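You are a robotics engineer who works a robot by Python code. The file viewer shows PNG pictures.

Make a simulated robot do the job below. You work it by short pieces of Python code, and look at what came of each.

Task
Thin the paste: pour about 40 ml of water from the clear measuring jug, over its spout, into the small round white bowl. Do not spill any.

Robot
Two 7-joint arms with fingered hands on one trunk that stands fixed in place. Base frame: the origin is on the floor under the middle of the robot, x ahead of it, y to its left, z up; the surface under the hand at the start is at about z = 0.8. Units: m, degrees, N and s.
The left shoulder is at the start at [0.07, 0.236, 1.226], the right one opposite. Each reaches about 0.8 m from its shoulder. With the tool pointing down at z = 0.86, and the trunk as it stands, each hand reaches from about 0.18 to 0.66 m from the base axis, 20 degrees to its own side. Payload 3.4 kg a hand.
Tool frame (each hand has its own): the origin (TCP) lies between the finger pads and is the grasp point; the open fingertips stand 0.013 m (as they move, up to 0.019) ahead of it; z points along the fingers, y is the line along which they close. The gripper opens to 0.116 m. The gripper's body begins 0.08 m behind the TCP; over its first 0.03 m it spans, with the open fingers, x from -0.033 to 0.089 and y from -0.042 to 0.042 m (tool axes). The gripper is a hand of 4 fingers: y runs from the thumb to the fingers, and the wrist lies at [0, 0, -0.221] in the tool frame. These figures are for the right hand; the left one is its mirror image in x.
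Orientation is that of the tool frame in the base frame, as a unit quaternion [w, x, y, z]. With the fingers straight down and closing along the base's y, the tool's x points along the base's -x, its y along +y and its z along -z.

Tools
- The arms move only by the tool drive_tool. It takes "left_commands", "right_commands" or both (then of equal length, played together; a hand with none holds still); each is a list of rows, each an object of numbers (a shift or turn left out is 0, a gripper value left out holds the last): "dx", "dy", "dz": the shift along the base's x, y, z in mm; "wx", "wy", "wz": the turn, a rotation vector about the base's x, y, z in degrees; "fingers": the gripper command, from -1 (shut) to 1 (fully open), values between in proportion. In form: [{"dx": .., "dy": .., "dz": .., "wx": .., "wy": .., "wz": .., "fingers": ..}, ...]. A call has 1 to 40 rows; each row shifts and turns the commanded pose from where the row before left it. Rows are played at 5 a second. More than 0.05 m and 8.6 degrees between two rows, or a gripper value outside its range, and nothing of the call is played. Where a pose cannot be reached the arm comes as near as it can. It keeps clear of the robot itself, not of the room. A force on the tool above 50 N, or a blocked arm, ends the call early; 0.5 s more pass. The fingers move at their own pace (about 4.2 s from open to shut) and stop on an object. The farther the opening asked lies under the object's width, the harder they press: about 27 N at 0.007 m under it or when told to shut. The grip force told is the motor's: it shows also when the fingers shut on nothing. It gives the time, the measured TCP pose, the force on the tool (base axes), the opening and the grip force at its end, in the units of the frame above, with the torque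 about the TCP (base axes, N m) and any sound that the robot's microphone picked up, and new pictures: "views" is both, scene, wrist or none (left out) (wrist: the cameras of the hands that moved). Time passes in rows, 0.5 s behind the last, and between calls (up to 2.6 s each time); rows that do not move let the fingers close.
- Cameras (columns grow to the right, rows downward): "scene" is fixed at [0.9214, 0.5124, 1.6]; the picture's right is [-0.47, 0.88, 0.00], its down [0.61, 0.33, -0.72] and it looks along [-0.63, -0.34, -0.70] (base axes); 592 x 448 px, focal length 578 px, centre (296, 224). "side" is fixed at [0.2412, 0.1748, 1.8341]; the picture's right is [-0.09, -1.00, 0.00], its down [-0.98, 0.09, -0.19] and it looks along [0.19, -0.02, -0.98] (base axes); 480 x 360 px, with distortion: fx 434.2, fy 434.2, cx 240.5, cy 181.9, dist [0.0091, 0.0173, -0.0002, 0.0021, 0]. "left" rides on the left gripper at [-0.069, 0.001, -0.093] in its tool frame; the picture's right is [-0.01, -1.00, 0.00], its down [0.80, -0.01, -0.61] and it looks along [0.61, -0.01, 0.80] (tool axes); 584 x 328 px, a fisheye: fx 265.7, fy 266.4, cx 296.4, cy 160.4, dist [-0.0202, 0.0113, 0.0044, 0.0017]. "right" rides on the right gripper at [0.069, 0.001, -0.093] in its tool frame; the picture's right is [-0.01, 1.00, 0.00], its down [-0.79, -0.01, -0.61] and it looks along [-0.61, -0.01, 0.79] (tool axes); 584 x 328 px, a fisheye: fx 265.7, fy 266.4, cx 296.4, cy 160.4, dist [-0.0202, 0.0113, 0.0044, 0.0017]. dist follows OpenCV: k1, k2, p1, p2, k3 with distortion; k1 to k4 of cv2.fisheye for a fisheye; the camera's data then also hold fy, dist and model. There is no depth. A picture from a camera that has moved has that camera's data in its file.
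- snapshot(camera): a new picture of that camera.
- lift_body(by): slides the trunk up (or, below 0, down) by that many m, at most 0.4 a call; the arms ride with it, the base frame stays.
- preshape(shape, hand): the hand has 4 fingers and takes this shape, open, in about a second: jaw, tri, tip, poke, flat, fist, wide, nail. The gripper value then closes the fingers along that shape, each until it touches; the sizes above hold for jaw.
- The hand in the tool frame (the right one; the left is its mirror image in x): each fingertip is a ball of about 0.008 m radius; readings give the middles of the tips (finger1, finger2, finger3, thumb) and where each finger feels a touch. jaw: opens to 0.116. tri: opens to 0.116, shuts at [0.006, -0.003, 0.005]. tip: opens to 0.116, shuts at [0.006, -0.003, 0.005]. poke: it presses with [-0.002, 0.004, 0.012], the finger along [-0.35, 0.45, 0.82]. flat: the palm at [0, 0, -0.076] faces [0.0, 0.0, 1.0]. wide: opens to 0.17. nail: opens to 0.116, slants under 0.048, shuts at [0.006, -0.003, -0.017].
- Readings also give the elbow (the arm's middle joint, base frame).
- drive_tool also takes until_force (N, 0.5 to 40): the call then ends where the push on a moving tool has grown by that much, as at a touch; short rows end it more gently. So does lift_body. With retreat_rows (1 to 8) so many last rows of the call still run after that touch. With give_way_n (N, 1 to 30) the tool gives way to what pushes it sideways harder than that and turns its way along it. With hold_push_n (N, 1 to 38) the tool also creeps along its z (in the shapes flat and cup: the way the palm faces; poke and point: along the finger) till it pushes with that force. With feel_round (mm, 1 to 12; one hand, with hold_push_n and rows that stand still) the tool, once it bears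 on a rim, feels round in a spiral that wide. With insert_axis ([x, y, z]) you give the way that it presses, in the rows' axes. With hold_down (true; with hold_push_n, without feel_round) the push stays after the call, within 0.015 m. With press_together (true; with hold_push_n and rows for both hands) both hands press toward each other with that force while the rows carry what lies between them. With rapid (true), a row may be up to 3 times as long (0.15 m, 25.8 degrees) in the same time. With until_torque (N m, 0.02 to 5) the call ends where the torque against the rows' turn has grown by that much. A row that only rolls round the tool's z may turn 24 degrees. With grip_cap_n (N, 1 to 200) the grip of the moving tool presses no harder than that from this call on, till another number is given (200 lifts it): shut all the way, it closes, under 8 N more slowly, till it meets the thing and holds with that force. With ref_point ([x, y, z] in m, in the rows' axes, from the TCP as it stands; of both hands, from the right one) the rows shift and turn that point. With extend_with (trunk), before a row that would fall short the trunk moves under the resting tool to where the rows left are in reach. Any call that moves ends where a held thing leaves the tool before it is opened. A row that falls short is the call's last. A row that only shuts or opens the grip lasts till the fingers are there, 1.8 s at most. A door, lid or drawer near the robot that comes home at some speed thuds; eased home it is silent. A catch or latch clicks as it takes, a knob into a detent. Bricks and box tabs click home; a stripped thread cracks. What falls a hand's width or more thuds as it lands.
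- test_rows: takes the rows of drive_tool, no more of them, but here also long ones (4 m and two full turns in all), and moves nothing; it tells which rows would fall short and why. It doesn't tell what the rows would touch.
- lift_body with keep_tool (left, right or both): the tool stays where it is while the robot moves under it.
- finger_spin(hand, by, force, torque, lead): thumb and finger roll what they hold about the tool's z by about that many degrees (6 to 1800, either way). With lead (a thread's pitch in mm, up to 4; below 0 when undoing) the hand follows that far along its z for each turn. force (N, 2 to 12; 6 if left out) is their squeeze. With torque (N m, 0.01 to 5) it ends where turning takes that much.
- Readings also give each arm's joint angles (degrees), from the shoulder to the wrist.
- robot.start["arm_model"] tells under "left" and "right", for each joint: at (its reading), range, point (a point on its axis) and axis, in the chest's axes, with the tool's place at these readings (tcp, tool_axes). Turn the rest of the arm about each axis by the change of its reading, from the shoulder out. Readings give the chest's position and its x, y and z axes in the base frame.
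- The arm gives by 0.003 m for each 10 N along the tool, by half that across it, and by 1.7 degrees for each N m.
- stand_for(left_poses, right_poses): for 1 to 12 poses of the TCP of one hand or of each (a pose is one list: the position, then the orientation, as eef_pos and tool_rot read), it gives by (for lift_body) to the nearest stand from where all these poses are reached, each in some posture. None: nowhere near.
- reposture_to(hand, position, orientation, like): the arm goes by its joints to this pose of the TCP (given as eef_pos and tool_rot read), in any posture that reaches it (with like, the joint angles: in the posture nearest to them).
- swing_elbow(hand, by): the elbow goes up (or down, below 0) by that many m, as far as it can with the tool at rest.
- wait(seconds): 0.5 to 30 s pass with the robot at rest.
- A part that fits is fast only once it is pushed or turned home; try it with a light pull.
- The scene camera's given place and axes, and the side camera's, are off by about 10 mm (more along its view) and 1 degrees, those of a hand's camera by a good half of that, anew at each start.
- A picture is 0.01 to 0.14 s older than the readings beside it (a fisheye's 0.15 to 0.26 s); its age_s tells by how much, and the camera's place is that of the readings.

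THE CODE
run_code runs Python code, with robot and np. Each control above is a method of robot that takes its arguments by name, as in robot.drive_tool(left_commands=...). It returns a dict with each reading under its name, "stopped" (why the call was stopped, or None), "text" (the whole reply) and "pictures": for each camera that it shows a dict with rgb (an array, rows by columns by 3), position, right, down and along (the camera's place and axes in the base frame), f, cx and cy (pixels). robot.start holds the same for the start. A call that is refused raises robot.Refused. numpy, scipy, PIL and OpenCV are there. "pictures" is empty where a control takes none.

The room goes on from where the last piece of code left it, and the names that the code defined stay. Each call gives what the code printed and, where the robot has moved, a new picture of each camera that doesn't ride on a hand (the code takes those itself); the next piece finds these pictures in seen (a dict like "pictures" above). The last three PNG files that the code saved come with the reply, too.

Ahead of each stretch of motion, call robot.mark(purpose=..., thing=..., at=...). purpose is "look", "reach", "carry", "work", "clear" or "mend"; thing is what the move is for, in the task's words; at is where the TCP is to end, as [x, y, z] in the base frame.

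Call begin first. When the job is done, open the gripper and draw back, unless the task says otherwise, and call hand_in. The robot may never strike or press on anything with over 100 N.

Request:
begin()

```text
The code runs in /workdir/runs/start0.
t: 0.0
left_eef_pos: [0.3517, 0.3794, 1.1406]
left_tool_rot: [-0.002, 0.001, 1.0, -0.001]
left_ft_force: [0.5, -0.7, -0.1]
left_wrist_torque: [0.01, 0.02, 0.01]
left_gripper_width: 0.1158
left_finger_force: 0.1
left_shape: jaw
left_fingertips: [[-0.0195, 0.0659, 0.0057], [0.0193, 0.0658, 0.0055], [0.0194, -0.0664, 0.006], [-0.0191, -0.0658, 0.0052]]
left_joint angles: [54.8, 86.7, -27.0, 119.4, 102.7, -114.9, 124.4]
left_elbow: [0.1053, 0.506, 1.2268]
right_eef_pos: [0.5183, -0.0048, 1.1592]
right_tool_rot: [0.0, 0.0, 1.0, 0.0]
right_ft_force: [0.1, 0.1, 0.7]
right_wrist_torque: [-0.01, -0.01, -0.01]
right_gripper_width: 0.116
right_finger_force: 0.1
right_shape: jaw
right_fingertips: [[0.018, 0.0656, 0.0048], [-0.0194, 0.0663, 0.0046], [-0.0192, -0.0659, 0.0052], [0.0191, -0.0656, 0.0052]]
right_joint angles: [102.1, 6.0, -77.7, 62.0, -85.5, 107.4, 148.0]
right_elbow: [0.3388, -0.2359, 1.2882]
trunk travel left (down, up): [-0.732, 0.208]
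chest position: [0.0047, 0.0015, 1.2244]
chest axes: [[1.0, -0.0002, -0.0026], [0.0002, 1.0, -0.0015], [0.0026, 0.0015, 1.0]]
at 0 s; pictures: scene, side
```

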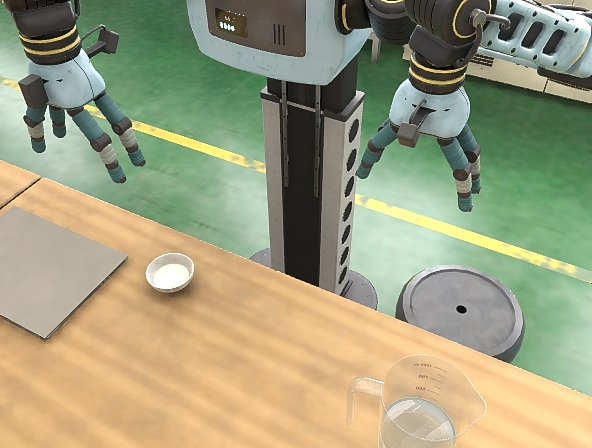

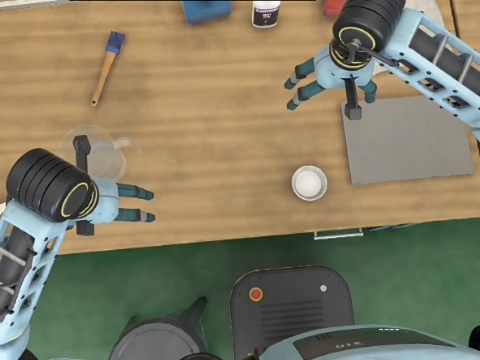

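```python
from PIL import Image
import cv2
print(robot.start.keys())
print(robot.start['arm_model'])
P={}
for c in ['scene','side','left','right']:
    r=robot.snapshot(camera=c)
    P[c]=r['pictures'][c]
    print(c,{k:v for k,v in P[c].items() if k!='rgb'})
def save(p,name,box=None,s=3):
    im=Image.fromarray(p['rgb'] if isinstance(p,dict) else p)
    if box: im=im.crop(box)
    im=im.resize((int(im.width*s),int(im.height*s)),Image.BICUBIC)
    im.save(name)
save(P['left'],'left.png',s=2)
save(P['right'],'right.png',s=2)
save(P['scene'],'scene.png',(330,330,510,448),s=6)
```

```text
dict_keys(['stopped', 'text', 't', 'left_eef_pos', 'left_tool_rot', 'left_ft_force', 'left_wrist_torque', 'left_gripper_width', 'left_finger_force', 'left_shape', 'left_fingertips', 'left_joint angles', 'left_elbow', 'right_eef_pos', 'right_tool_rot', 'right_ft_force', 'right_wrist_torque', 'right_gripper_width', 'right_finger_force', 'right_shape', 'right_fingertips', 'right_joint angles', 'right_elbow', 'trunk travel left (down, up)', 'chest position', 'chest axes', 'pictures', 'arm_model'])
{'left': {'at': [54.78, 86.75, -27.05, 119.38, 102.67, -114.89, 124.38], 'range': [[-66.0, 170.0], [-23.0, 147.0], [-147.0, 147.0], [2.0, 144.0], [-164.0, 164.0], [-115.0, 115.0], [-172.0, 172.0]], 'point': [[0.0669, 0.1674, 0.0005], [0.0669, 0.2343, 0.0006], [0.0707, 0.3162, -0.0019], [0.1049, 0.5066, 0.0055], [0.191, 0.4813, 0.0524], [0.3452, 0.3755, 0.1397], [0.3454, 0.3756, 0.0847]], 'axis': [[0.0, -1.0, -0.0015], [0.5746, -0.0012, 0.8184], [-0.0464, -0.9984, 0.0311], [0.4664, -0.0492, -0.8832], [-0.7469, 0.513, -0.423], [-0.5646, -0.8253, -0.0038], [-0.0041, -0.0018, 1.0]], 'slides': [False, False, False, False, False, False, False], 'tcp': [0.3461, 0.3759, -0.0817], 'tool_axes': [[-1.0, -0.0001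, -0.0041], [-0.0001, 1.0, 0.0018], [0.0041, 0.0018, -1.0]]}, 'right': {'at': [102.07, 6.0, -77.68, 62.01, -85.49, 107.43, 147.99], 'range': [[-66.0, 170.0], [-23.0, 147.0], [-147.0, 147.0], [2.0, 144.0], [-164.0, 164.0], [-115.0, 115.0], [-172.0, 172.0]], 'point': [[0.0669, -0.171, 0.0], [0.0669, -0.2379, -0.0001], [0.1466, -0.2465, 0.0172], [0.3343, -0.2388, 0.0641], [0.4071, -0.176, 0.0957], [0.5113, -0.0092, 0.1583], [0.5115, -0.009, 0.1033]], 'axis': [[0.0, -1.0, -0.0015], [0.2116, 0.0015, -0.9773], [0.972, -0.1049, 0.2103], [-0.2286, -0.2137, 0.9498], [0.5045, 0.8084, 0.3033], [-0.848, 0.53, -0.0021], [0.0038, 0.0022, -1.0]], 'slides': [False, False, False, False, False, False, False], 'tcp': [0.5121, -0.0087, -0.0631], 'tool_axes': [[-1.0, -0.0001, -0.0038], [-0.0001, 1.0, 0.0022], [0.0038, 0.0022, -1.0]]}}
scene {'position': array([0.9214, 0.5124, 1.6   ]), 'right': array([-0.4726,  0.8813,  0.    ]), 'down': array([ 0.6127,  0.3285, -0.7188]), 'along': array([-0.6335, -0.3397, -0.6952]), 'f': 577.8, 'cx': 296.0, 'cy': 224.0, 'age_s': 0.027}
side {'position': array([0.2412, 0.1748, 1.8341]), 'right': array([-0.0874, -0.9962,  0.    ]), 'down': array([-0.9786,  0.0859, -0.1871]), 'along': array([ 0.1863, -0.0164, -0.9823]), 'f': 434.2, 'cx': 240.5, 'cy': 181.9, 'fy': 434.2, 'dist': array([ 0.0091,  0.0173, -0.0002,  0.0021,  0.    ]), 'model': 'radial', 'age_s': 0.016}
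left {'position': array([0.4205, 0.3794, 1.2333]), 'right': array([ 0.0088, -1.    ,  0.0017]), 'down': array([-0.7943, -0.006 ,  0.6075]), 'along': array([-0.6075, -0.0067, -0.7943]), 'f': 265.7, 'cx': 296.4, 'cy': 160.4, 'fy': 266.4, 'dist': array([-0.0202,  0.0113,  0.0044,  0.0017]), 'model': 'fisheye', 'age_s': 0.159}
right {'position': array([ 0.4485, -0.005 ,  1.2528]), 'right': array([ 0.0087,  1.    , -0.0015]), 'down': array([ 0.7954, -0.0059,  0.606 ]), 'along': array([ 0.606 , -0.0064, -0.7954]), 'f': 265.7, 'cx': 296.4, 'cy': 160.4, 'fy': 266.4, 'dist': array([-0.0202,  0.0113,  0.0044,  0.0017]), 'model': 'fisheye', 'age_s': 0.204}
at 0 s; pictures: left.png, right.png, scene.png
```

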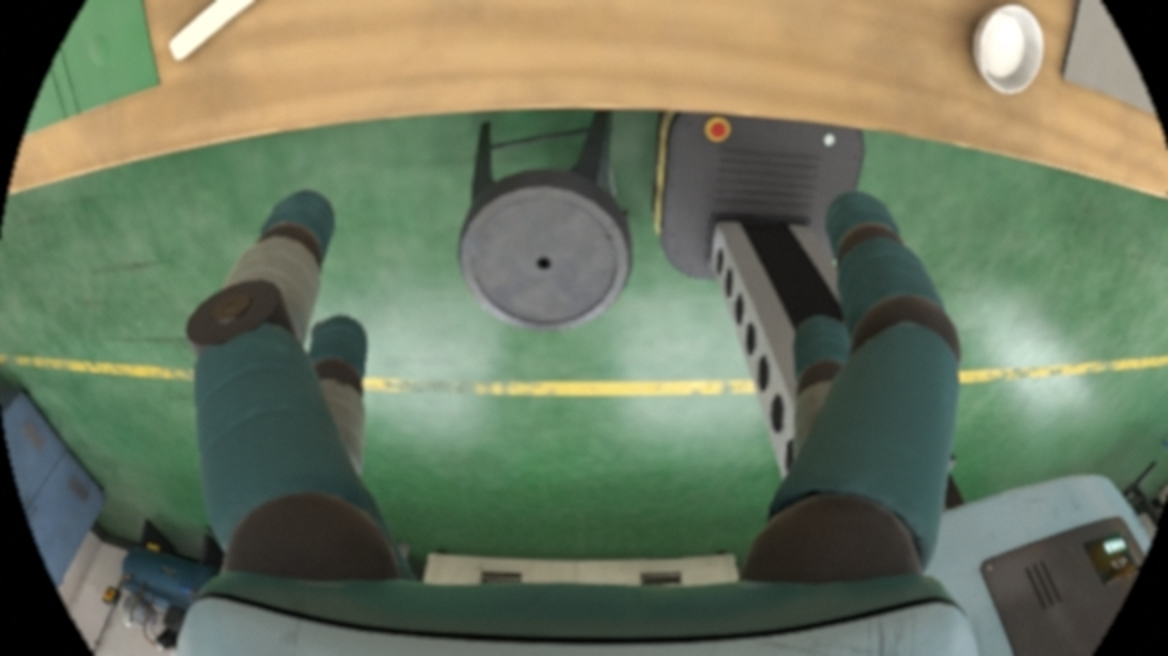

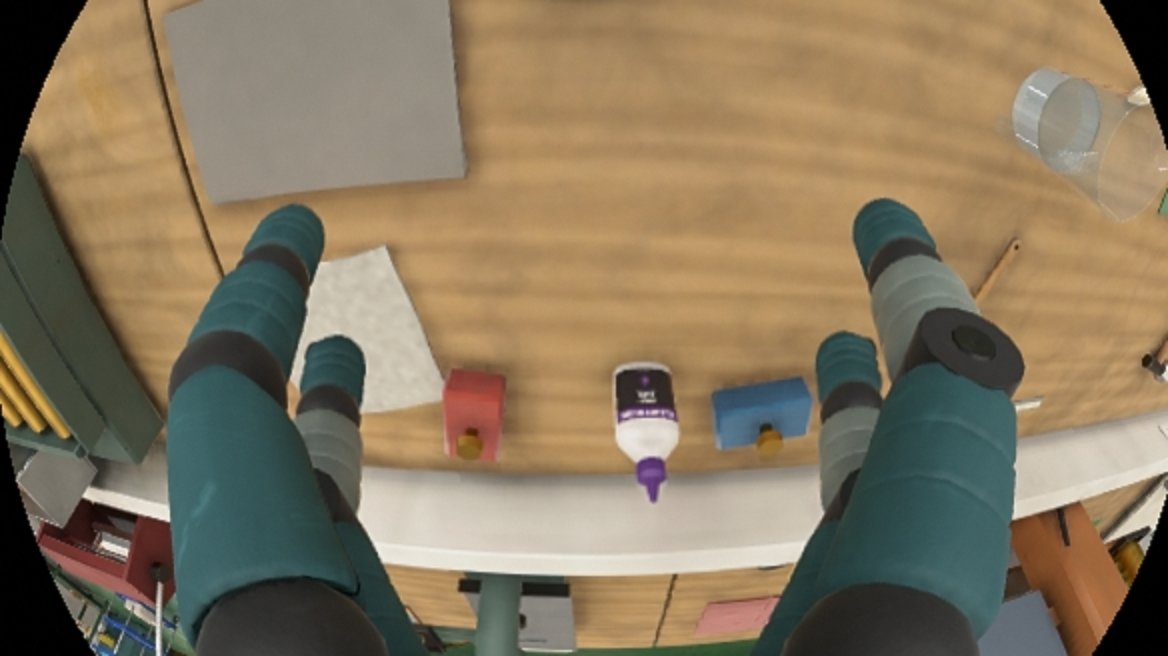

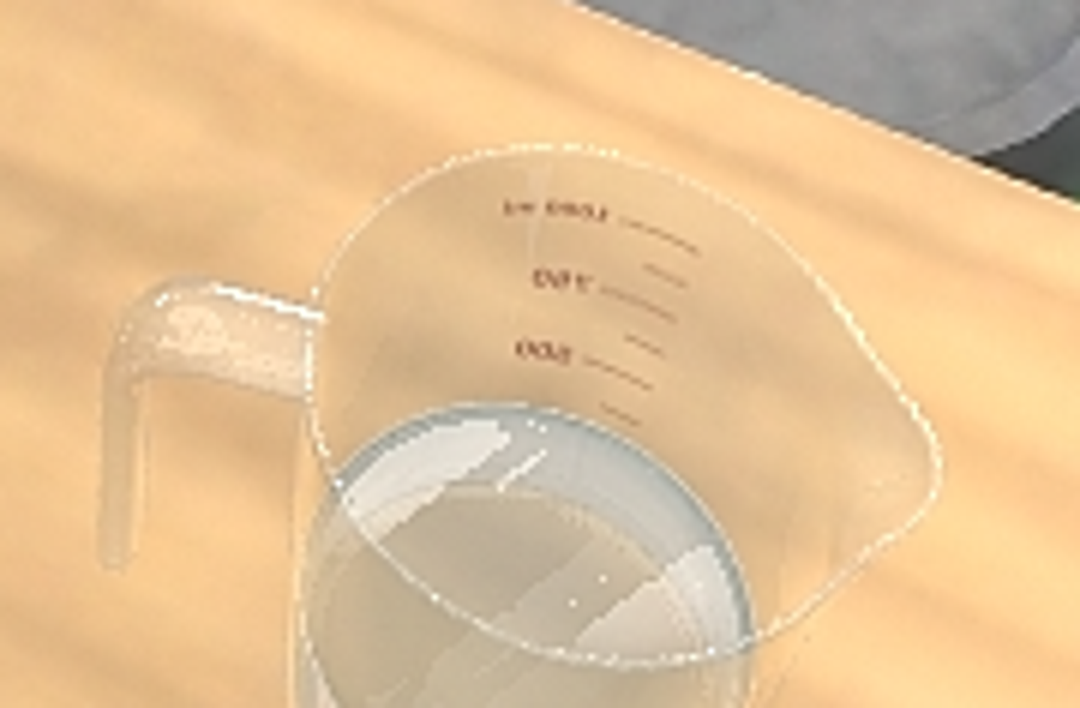

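```python
def avg(c,n=8):
    ps=[robot.snapshot(camera=c)['pictures'][c] for i in range(n)]
    p=dict(ps[0]); p['rgb']=np.clip(np.mean([q['rgb'].astype(float) for q in ps],0),0,255).astype(np.uint8)
    return p
A={c:avg(c) for c in ['scene','side','left','right']}
save(A['side'],'a.png',(40,110,160,210),s=9)
save(A['right'],'b.png',(484,15,584,125),s=9)
save(A['side'],'c.png',s=2.5)
print(robot.wait.__doc__)
```

```text
None
at 0 s; pictures: a.png, b.png, c.png
```

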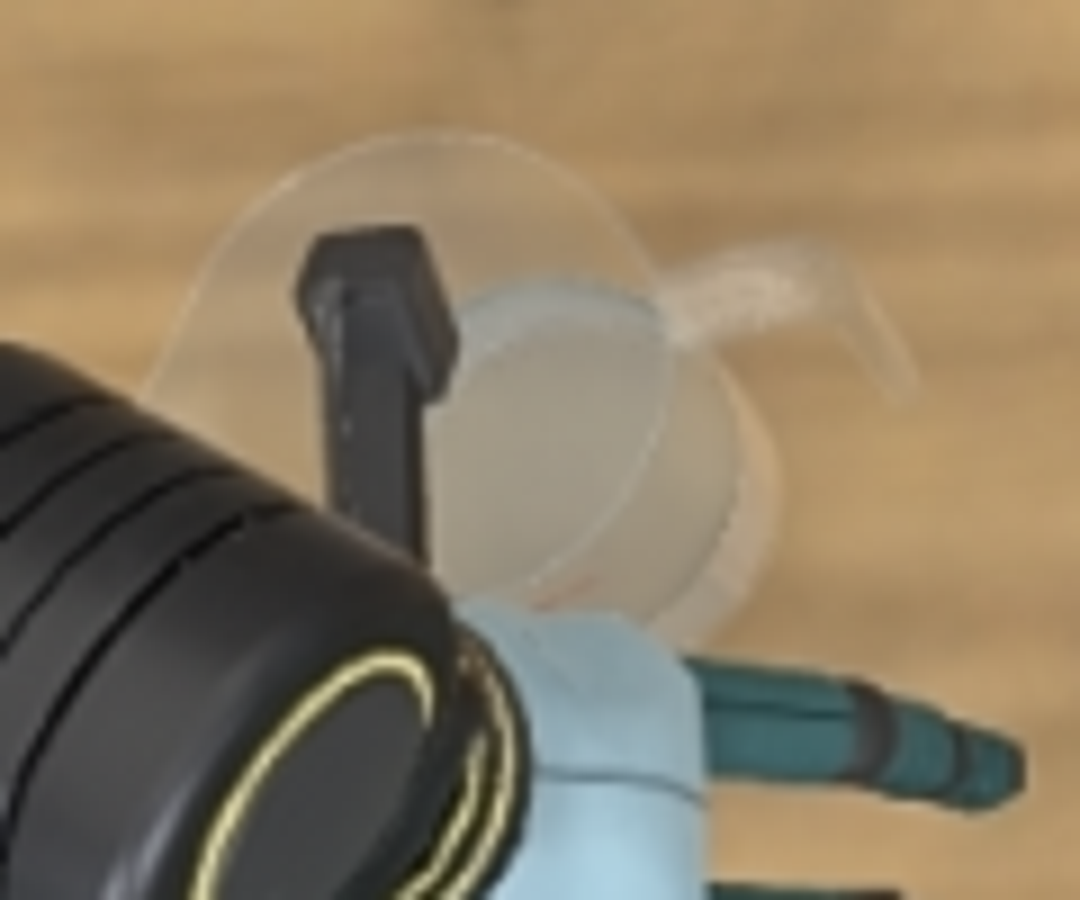

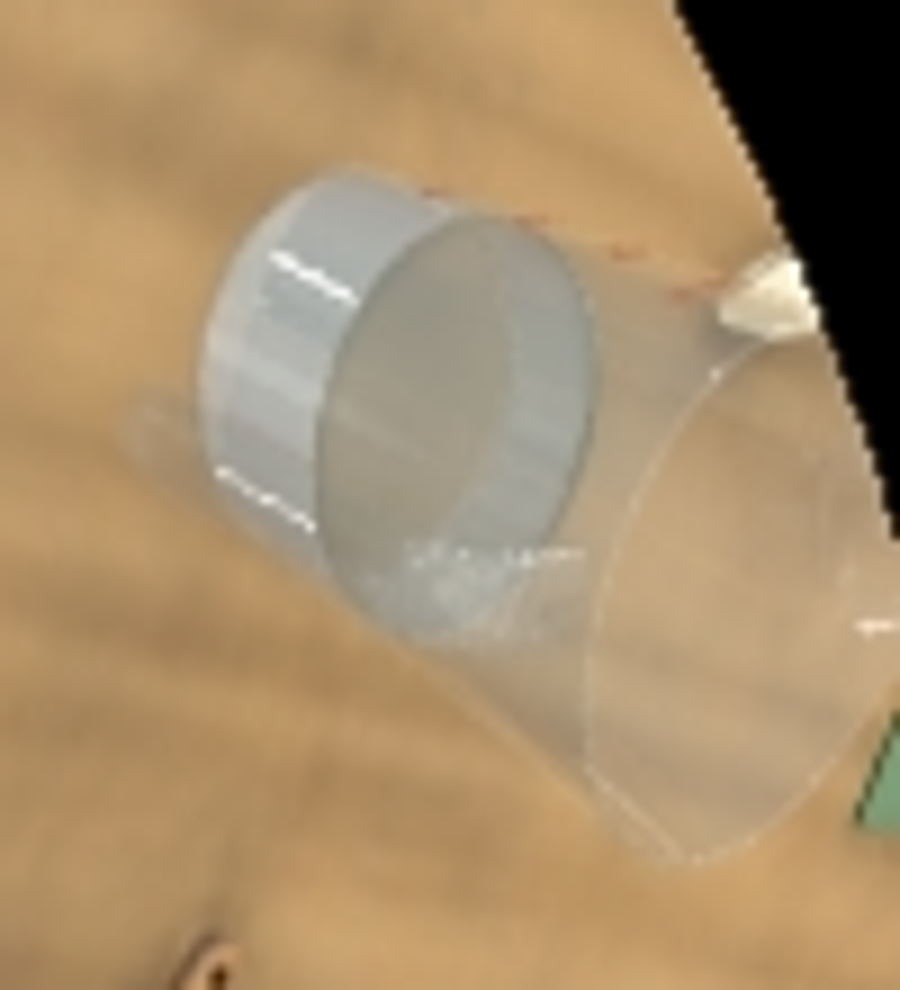

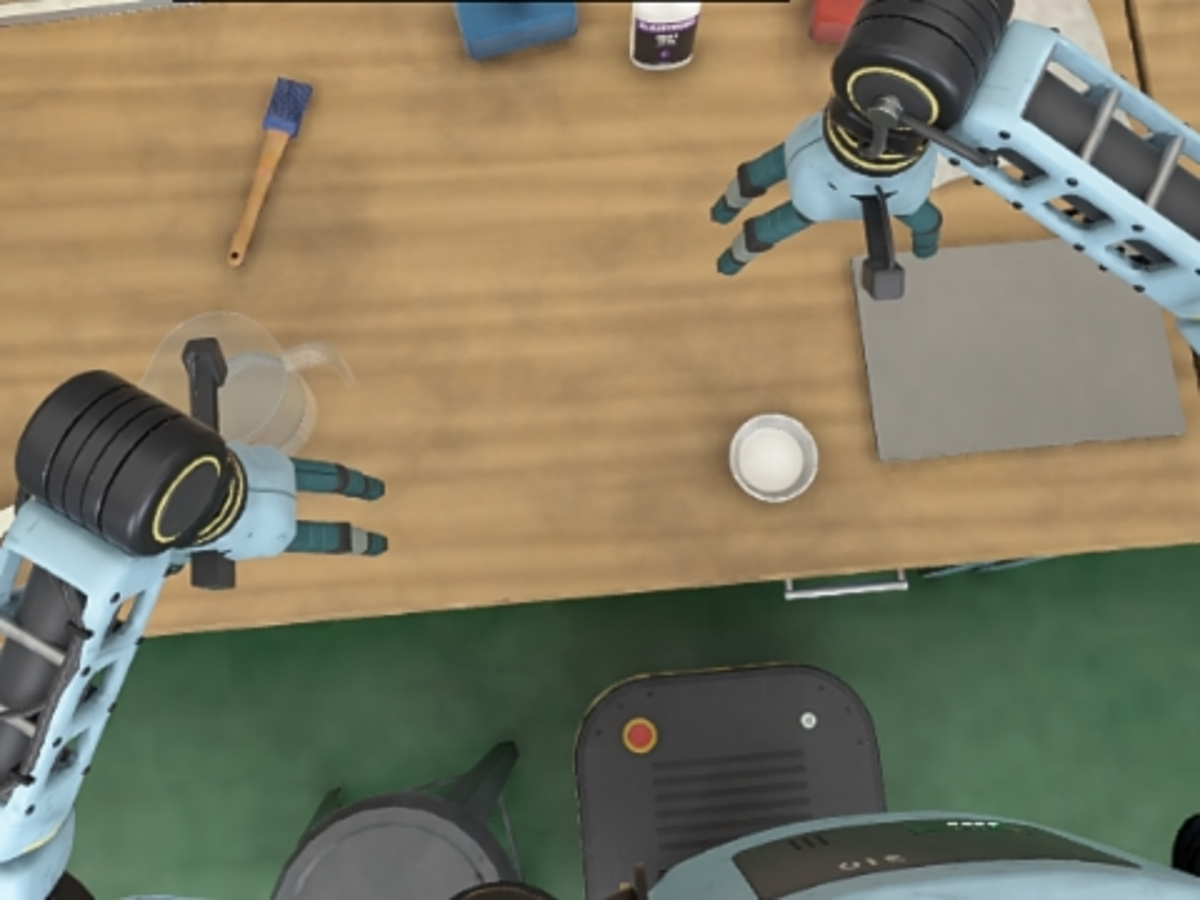

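```python
from scipy.spatial.transform import Rotation as Rot
from scipy.optimize import least_squares
from PIL import ImageDraw
def camR(p):
    M=np.array([p['right'],p['down'],p['along']],float)
    u,s,vt=np.linalg.svd(M); return u@vt
def KD(p):
    K=np.array([[p['f'],0,p['cx']],[0,p.get('fy',p['f']),p['cy']],[0,0,1.]])
    return K,np.array(p.get('dist',np.zeros(5)),float)
def proj(p,X):
    X=np.atleast_2d(np.array(X,float)); Xc=(X-p['position'])@camR(p).T
    K,D=KD(p)
    if p.get('model')=='fisheye':
        r=np.hypot(Xc[:,0],Xc[:,1]); th=np.arctan2(r,Xc[:,2])
        td=th*(1+D[0]*th**2+D[1]*th**4+D[2]*th**6+D[3]*th**8)
        s=td/np.maximum(r,1e-12)
        return np.c_[K[0,0]*Xc[:,0]*s+K[0,2],K[1,1]*Xc[:,1]*s+K[1,2]]
    return cv2.projectPoints(Xc,np.zeros(3),np.zeros(3),K,D)[0].reshape(-1,2)
def ray(p,uv):
    K,D=KD(p); uv=np.array(uv,float).reshape(-1,1,2)
    if p.get('model')=='fisheye': n=cv2.fisheye.undistortPoints(uv,K,D).reshape(-1,2)
    else: n=cv2.undistortPoints(uv,K,D).reshape(-1,2)
    d=np.c_[n,np.ones(len(n))]@camR(p); return d/np.linalg.norm(d,axis=1,keepdims=True)
def onz(p,uv,z):
    d=ray(p,uv); t=(z-p['position'][2])/d[:,2]; return p['position']+d*t[:,None]
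def tri(obs):
    M=np.zeros((3,3));b=np.zeros(3)
    for p,uv in obs:
        d=ray(p,uv)[0]; Q=np.eye(3)-np.outer(d,d); M+=Q; b+=Q@p['position']
    X=np.linalg.solve(M,b)
    return X,[np.round(proj(p,X)[0]-uv,1) for p,uv in obs]
def qR(q): return Rot.from_quat([q[1],q[2],q[3],q[0]]).as_matrix()
def Rq(R):
    q=Rot.from_matrix(R).as_quat(); return [q[3],q[0],q[1],q[2]]
def tips(r,h): return np.array(r[h+'_eef_pos'])+np.array(r[h+'_fingertips'])@qR(r[h+'_tool_rot']).T
def show(p,name,box=None,s=3,pts=None,lines=None,grid=None):
    im=Image.fromarray(p['rgb'])
    if box is None: box=(0,0,im.width,im.height)
    im=im.crop(box); im=im.resize((int(im.width*s),int(im.height*s)),Image.BICUBIC)
    d=ImageDraw.Draw(im)
    f=lambda uv:(np.array(uv)+0.5-np.array(box[:2]))*s
    if grid:
        for u in range(-(-box[0]//grid)*grid,box[2],grid):
            x=f([u,0])[0]; d.line([x,0,x,8],fill='red'); d.text((x+2,8),str(u),fill='red')
        for v in range(-(-box[1]//grid)*grid,box[3],grid):
            y=f([0,v])[1]; d.line([0,y,8,y],fill='red'); d.text((10,y-5),str(v),fill='red')
    if pts is not None:
        for i,uv in enumerate(proj(p,pts)):
            x,y=f(uv); d.ellipse([x-2,y-2,x+2,y+2],fill='red')
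    if lines is not None:
        for L in lines:
            d.line([tuple(f(uv)) for uv in proj(p,L)],fill=(0,0,255),width=1)
    im.save(name); return im
S0=robot.start
T=np.r_[tips(S0,'left'),tips(S0,'right')]
print(T)
show(A['scene'],'a.png',s=2.5,pts=T)
show(A['side'],'b.png',s=2.5,pts=T)
print(tri([(A['scene'],(170,270)),(A['side'],(309,182.5)),(A['left'],(504,24))]))
print(tri([(A['scene'],(127,257)),(A['side'],(352,183.5)),(A['left'],(532,38))]))
print(tri([(A['scene'],(44,337)),(A['side'],(340.5,103)),(A['right'],(232,88))]))
```

```text
[[ 0.37130853  0.44524928  1.13469003]
 [ 0.33250952  0.44522744  1.13504535]
 [ 0.33214365  0.31302717  1.13481069]
 [ 0.37064766  0.31355161  1.13545555]
 [ 0.5003      0.0608      1.1544    ]
 [ 0.5377      0.0615      1.1546    ]
 [ 0.5375     -0.0707      1.154     ]
 [ 0.4992     -0.0704      1.154     ]]
(array([ 0.41978879, -0.00786097,  0.81563644]), [array([2.9, 1.5]), array([ 1.2, -0.6]), array([1.4, 0.4])])
(array([ 0.41339665, -0.11775143,  0.79237803]), [array([ 3. , -0.2]), array([ 1.9, -1.1]), array([-0.2, -0.9])])
(array([ 0.6236349 , -0.12077112,  0.79399427]), [array([1.9, 0.2]), array([ 3.5, -2.4]), array([ 3.4, -1.9])])
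at 0 s; pictures: a.png, b.png
```

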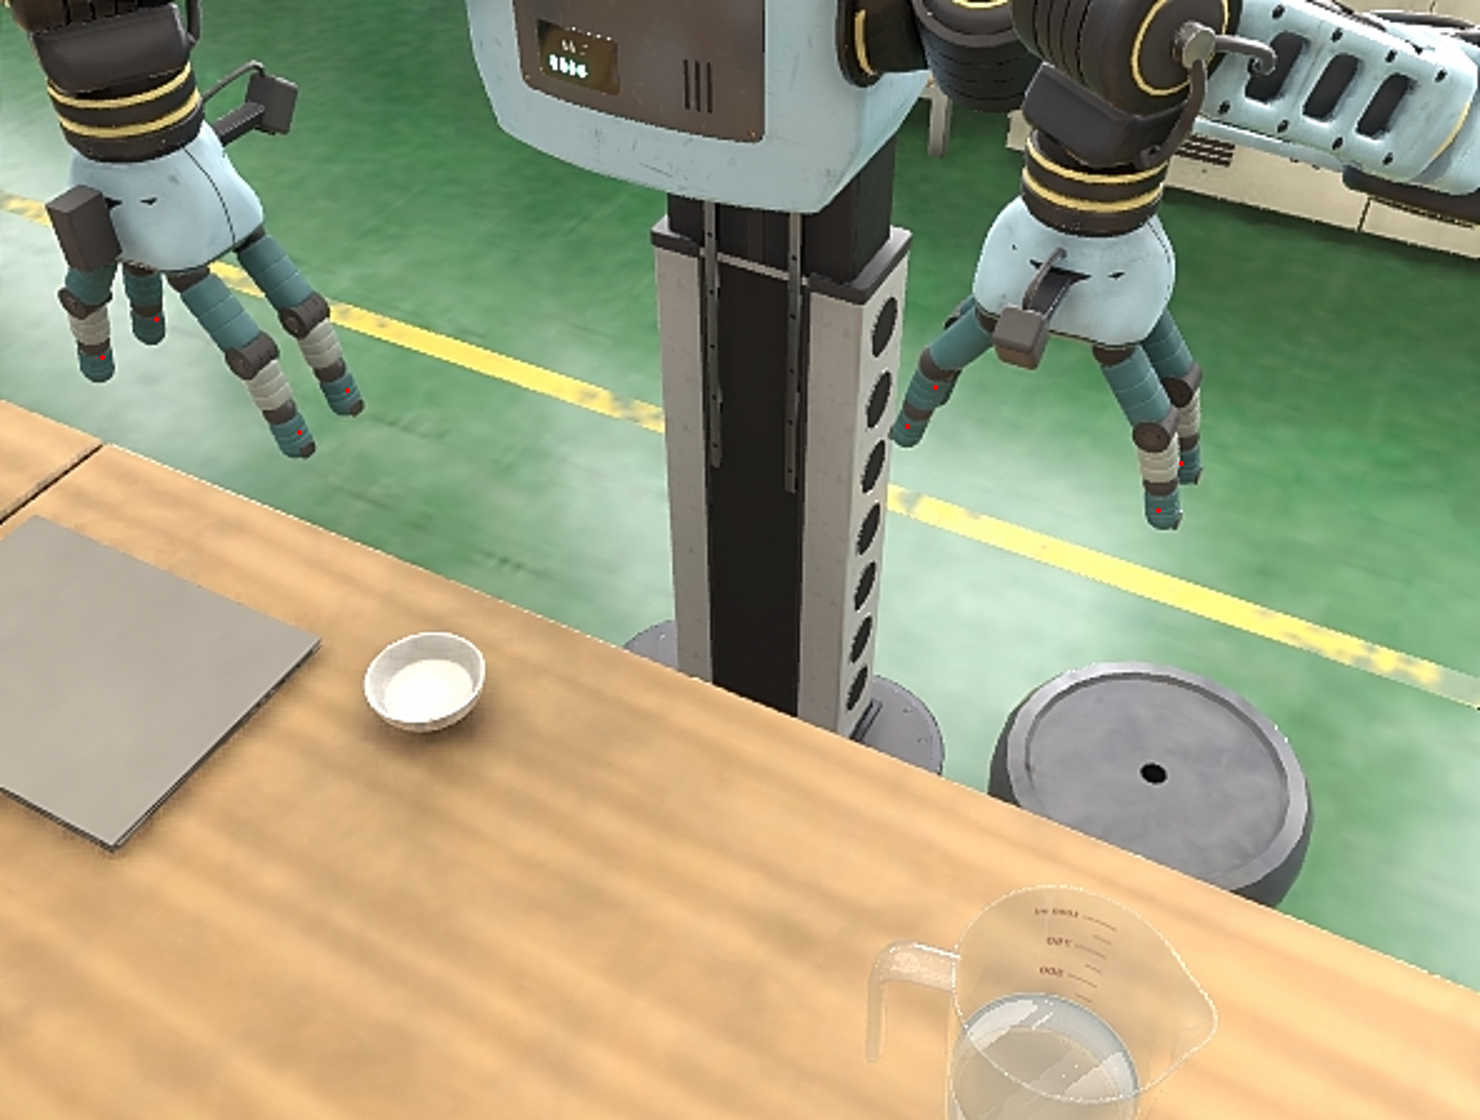

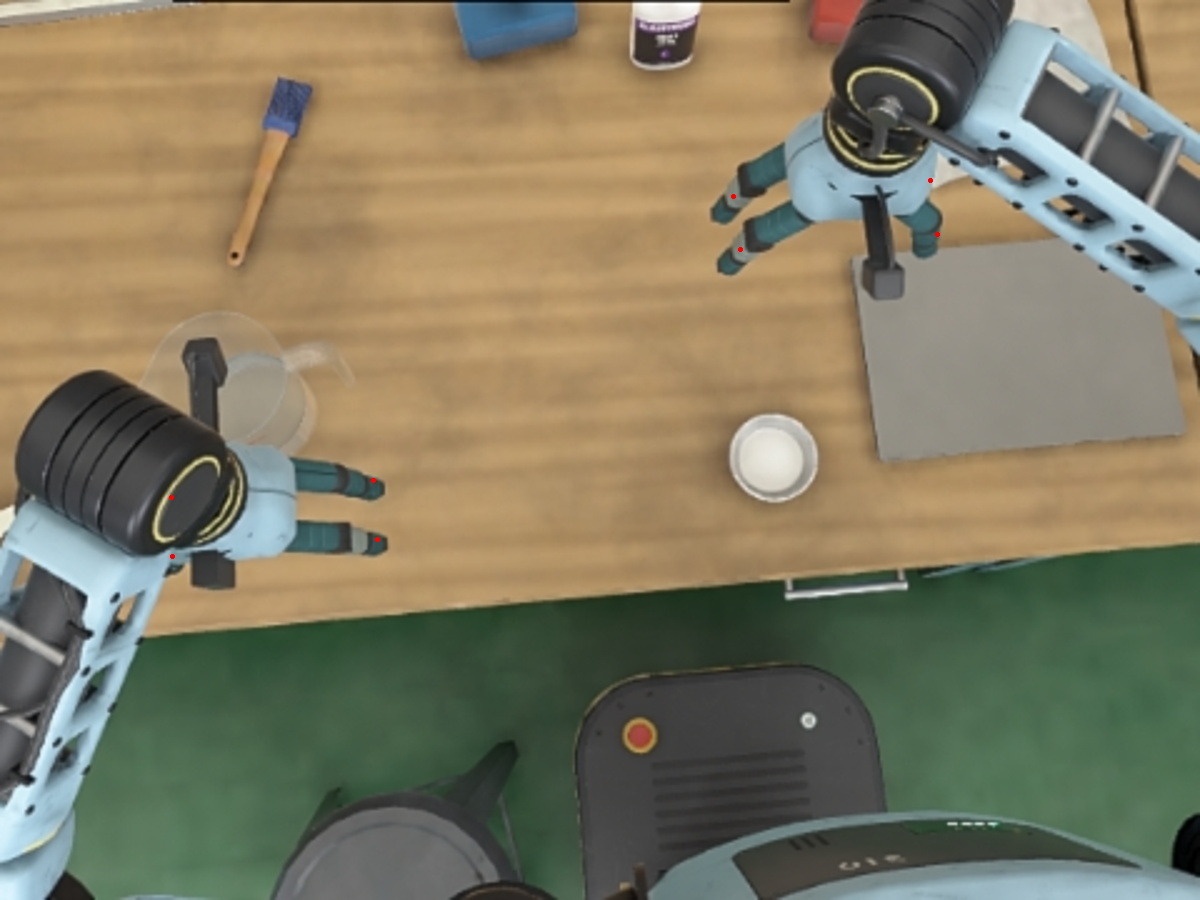

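```python
def mosaic(items,name,cols=3,s=8,half=24,pts=None):
    W=2*half*s
    M=Image.new('RGB',(cols*W,-(-len(items)//cols)*W))
    for i,(p,(u,v)) in enumerate(items):
        im=show(p,'/tmp/t.png',(u-half,v-half,u+half,v+half),s,grid=5,pts=pts)
        M.paste(im,((i%cols)*W,(i//cols)*W))
    M.save(name)
sc,sd,le,ri=[A[c] for c in ['scene','side','left','right']]
mosaic([(sc,(49,138)),(sc,(129,168)),(sc,(366,166)),(sc,(470,196)),(sd,(294,93)),(sd,(358,98)),(sd,(145,206)),(sd,(309,183)),(sd,(352,183))],'a.png',pts=T)
mosaic([(sc,(125,257)),(sc,(44,337)),(sc,(24,200)),(le,(504,24)),(le,(535,36)),(ri,(232,88)),(ri,(107,100)),(ri,(84,24)),(sd,(456,165))],'b.png')
show(sc,'c.png',(135,240,205,305),s=14,grid=5)
```

```text
at 0 s; pictures: t.png, b.png, c.png
```

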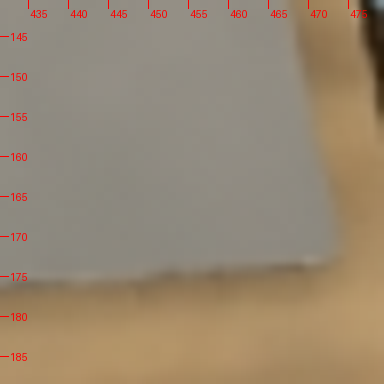

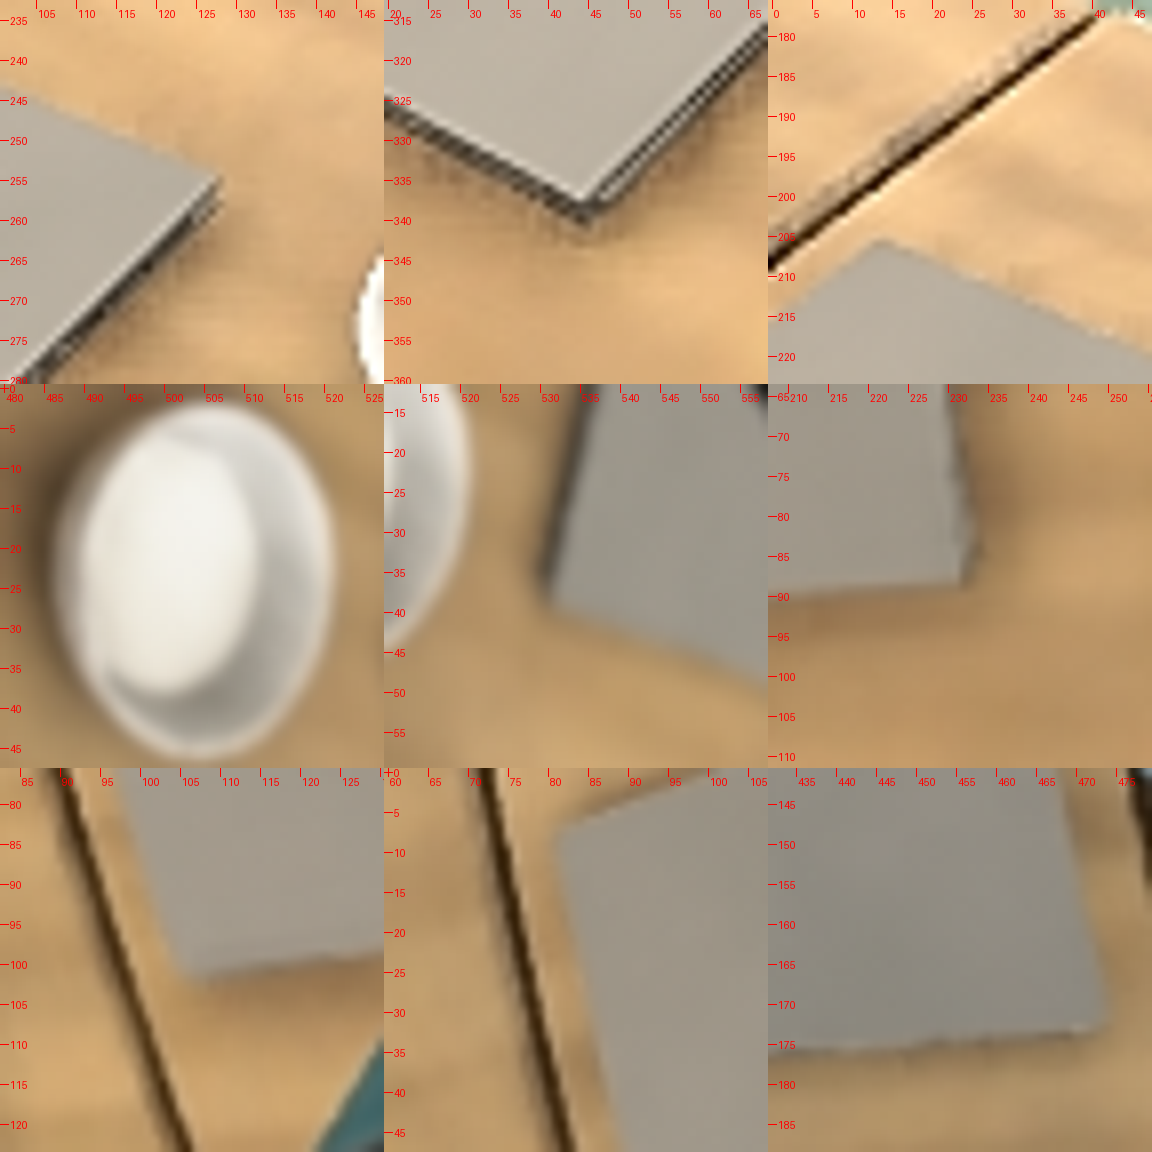

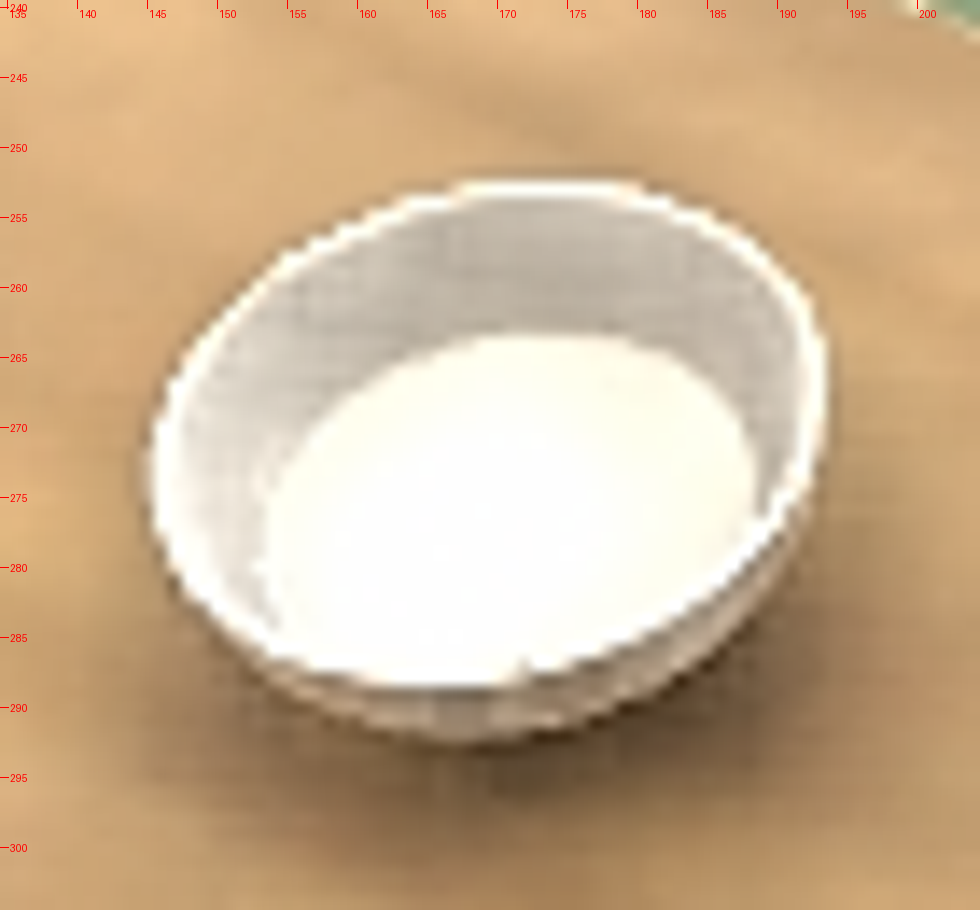

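```python
_show=show
def show(p,name,box=None,s=3,pts=None,lines=None,grid=None):
    im=Image.fromarray(p['rgb'])
    if box is None: box=(0,0,im.width,im.height)
    im=im.crop(box); im=im.resize((int(im.width*s),int(im.height*s)),Image.BICUBIC)
    d=ImageDraw.Draw(im)
    f=lambda uv:(np.array(uv)+0.5-np.array(box[:2]))*s
    if grid:
        for u in range(-(-box[0]//grid)*grid,box[2],grid):
            x=f([u,0])[0]; d.line([x,0,x,8],fill='red'); d.text((x+2,8),str(u),fill='red')
        for v in range(-(-box[1]//grid)*grid,box[3],grid):
            y=f([0,v])[1]; d.line([0,y,8,y],fill='red'); d.text((10,y-5),str(v),fill='red')
    if pts is not None:
        for i,uv in enumerate(proj(p,pts)):
            x,y=f(uv); d.ellipse([x-2,y-2,x+2,y+2],fill='red')
    if lines is not None:
        for L in lines:
            d.line([tuple(f(uv)) for uv in proj(p,L)],fill=(0,0,255),width=1)
    if name: im.save(name)
    return im
def mosaic(items,name,cols=3,s=8,half=24,pts=None,lines=None):
    W=2*half*s
    M=Image.new('RGB',(cols*W,-(-len(items)//cols)*W))
    for i,(p,(u,v)) in enumerate(items):
        u=int(u);v=int(v)
        im=show(p,None,(u-half,v-half,u+half,v+half),s,grid=5 if s>=6 else 10,pts=pts,lines=lines)
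        M.paste(im,((i%cols)*W,(i//cols)*W))
    M.save(name)
mosaic([(sc,(49,138)),(sc,(129,168)),(sc,(366,166)),(sc,(470,196)),(sd,(294,93)),(sd,(358,98)),(sd,(145,206)),(sd,(309,183)),(sd,(352,183))],'a.png',pts=T)
mosaic([(sd,(96,100)),(ri,(500,130)),(sd,(265,20)),(ri,(322,195)),(le,(145,115)),(le,(430,115)),(ri,(143,120)),(ri,(445,120)),(sd,(256,294)),(le,(358,65)),(sd,(323,288)),(le,(414,70))],'b.png',pts=T,cols=4)
show(sc,'c.png',(340,345,495,448),s=9,grid=5)
```

```text
at 0 s; pictures: a.png, b.png, c.png
```

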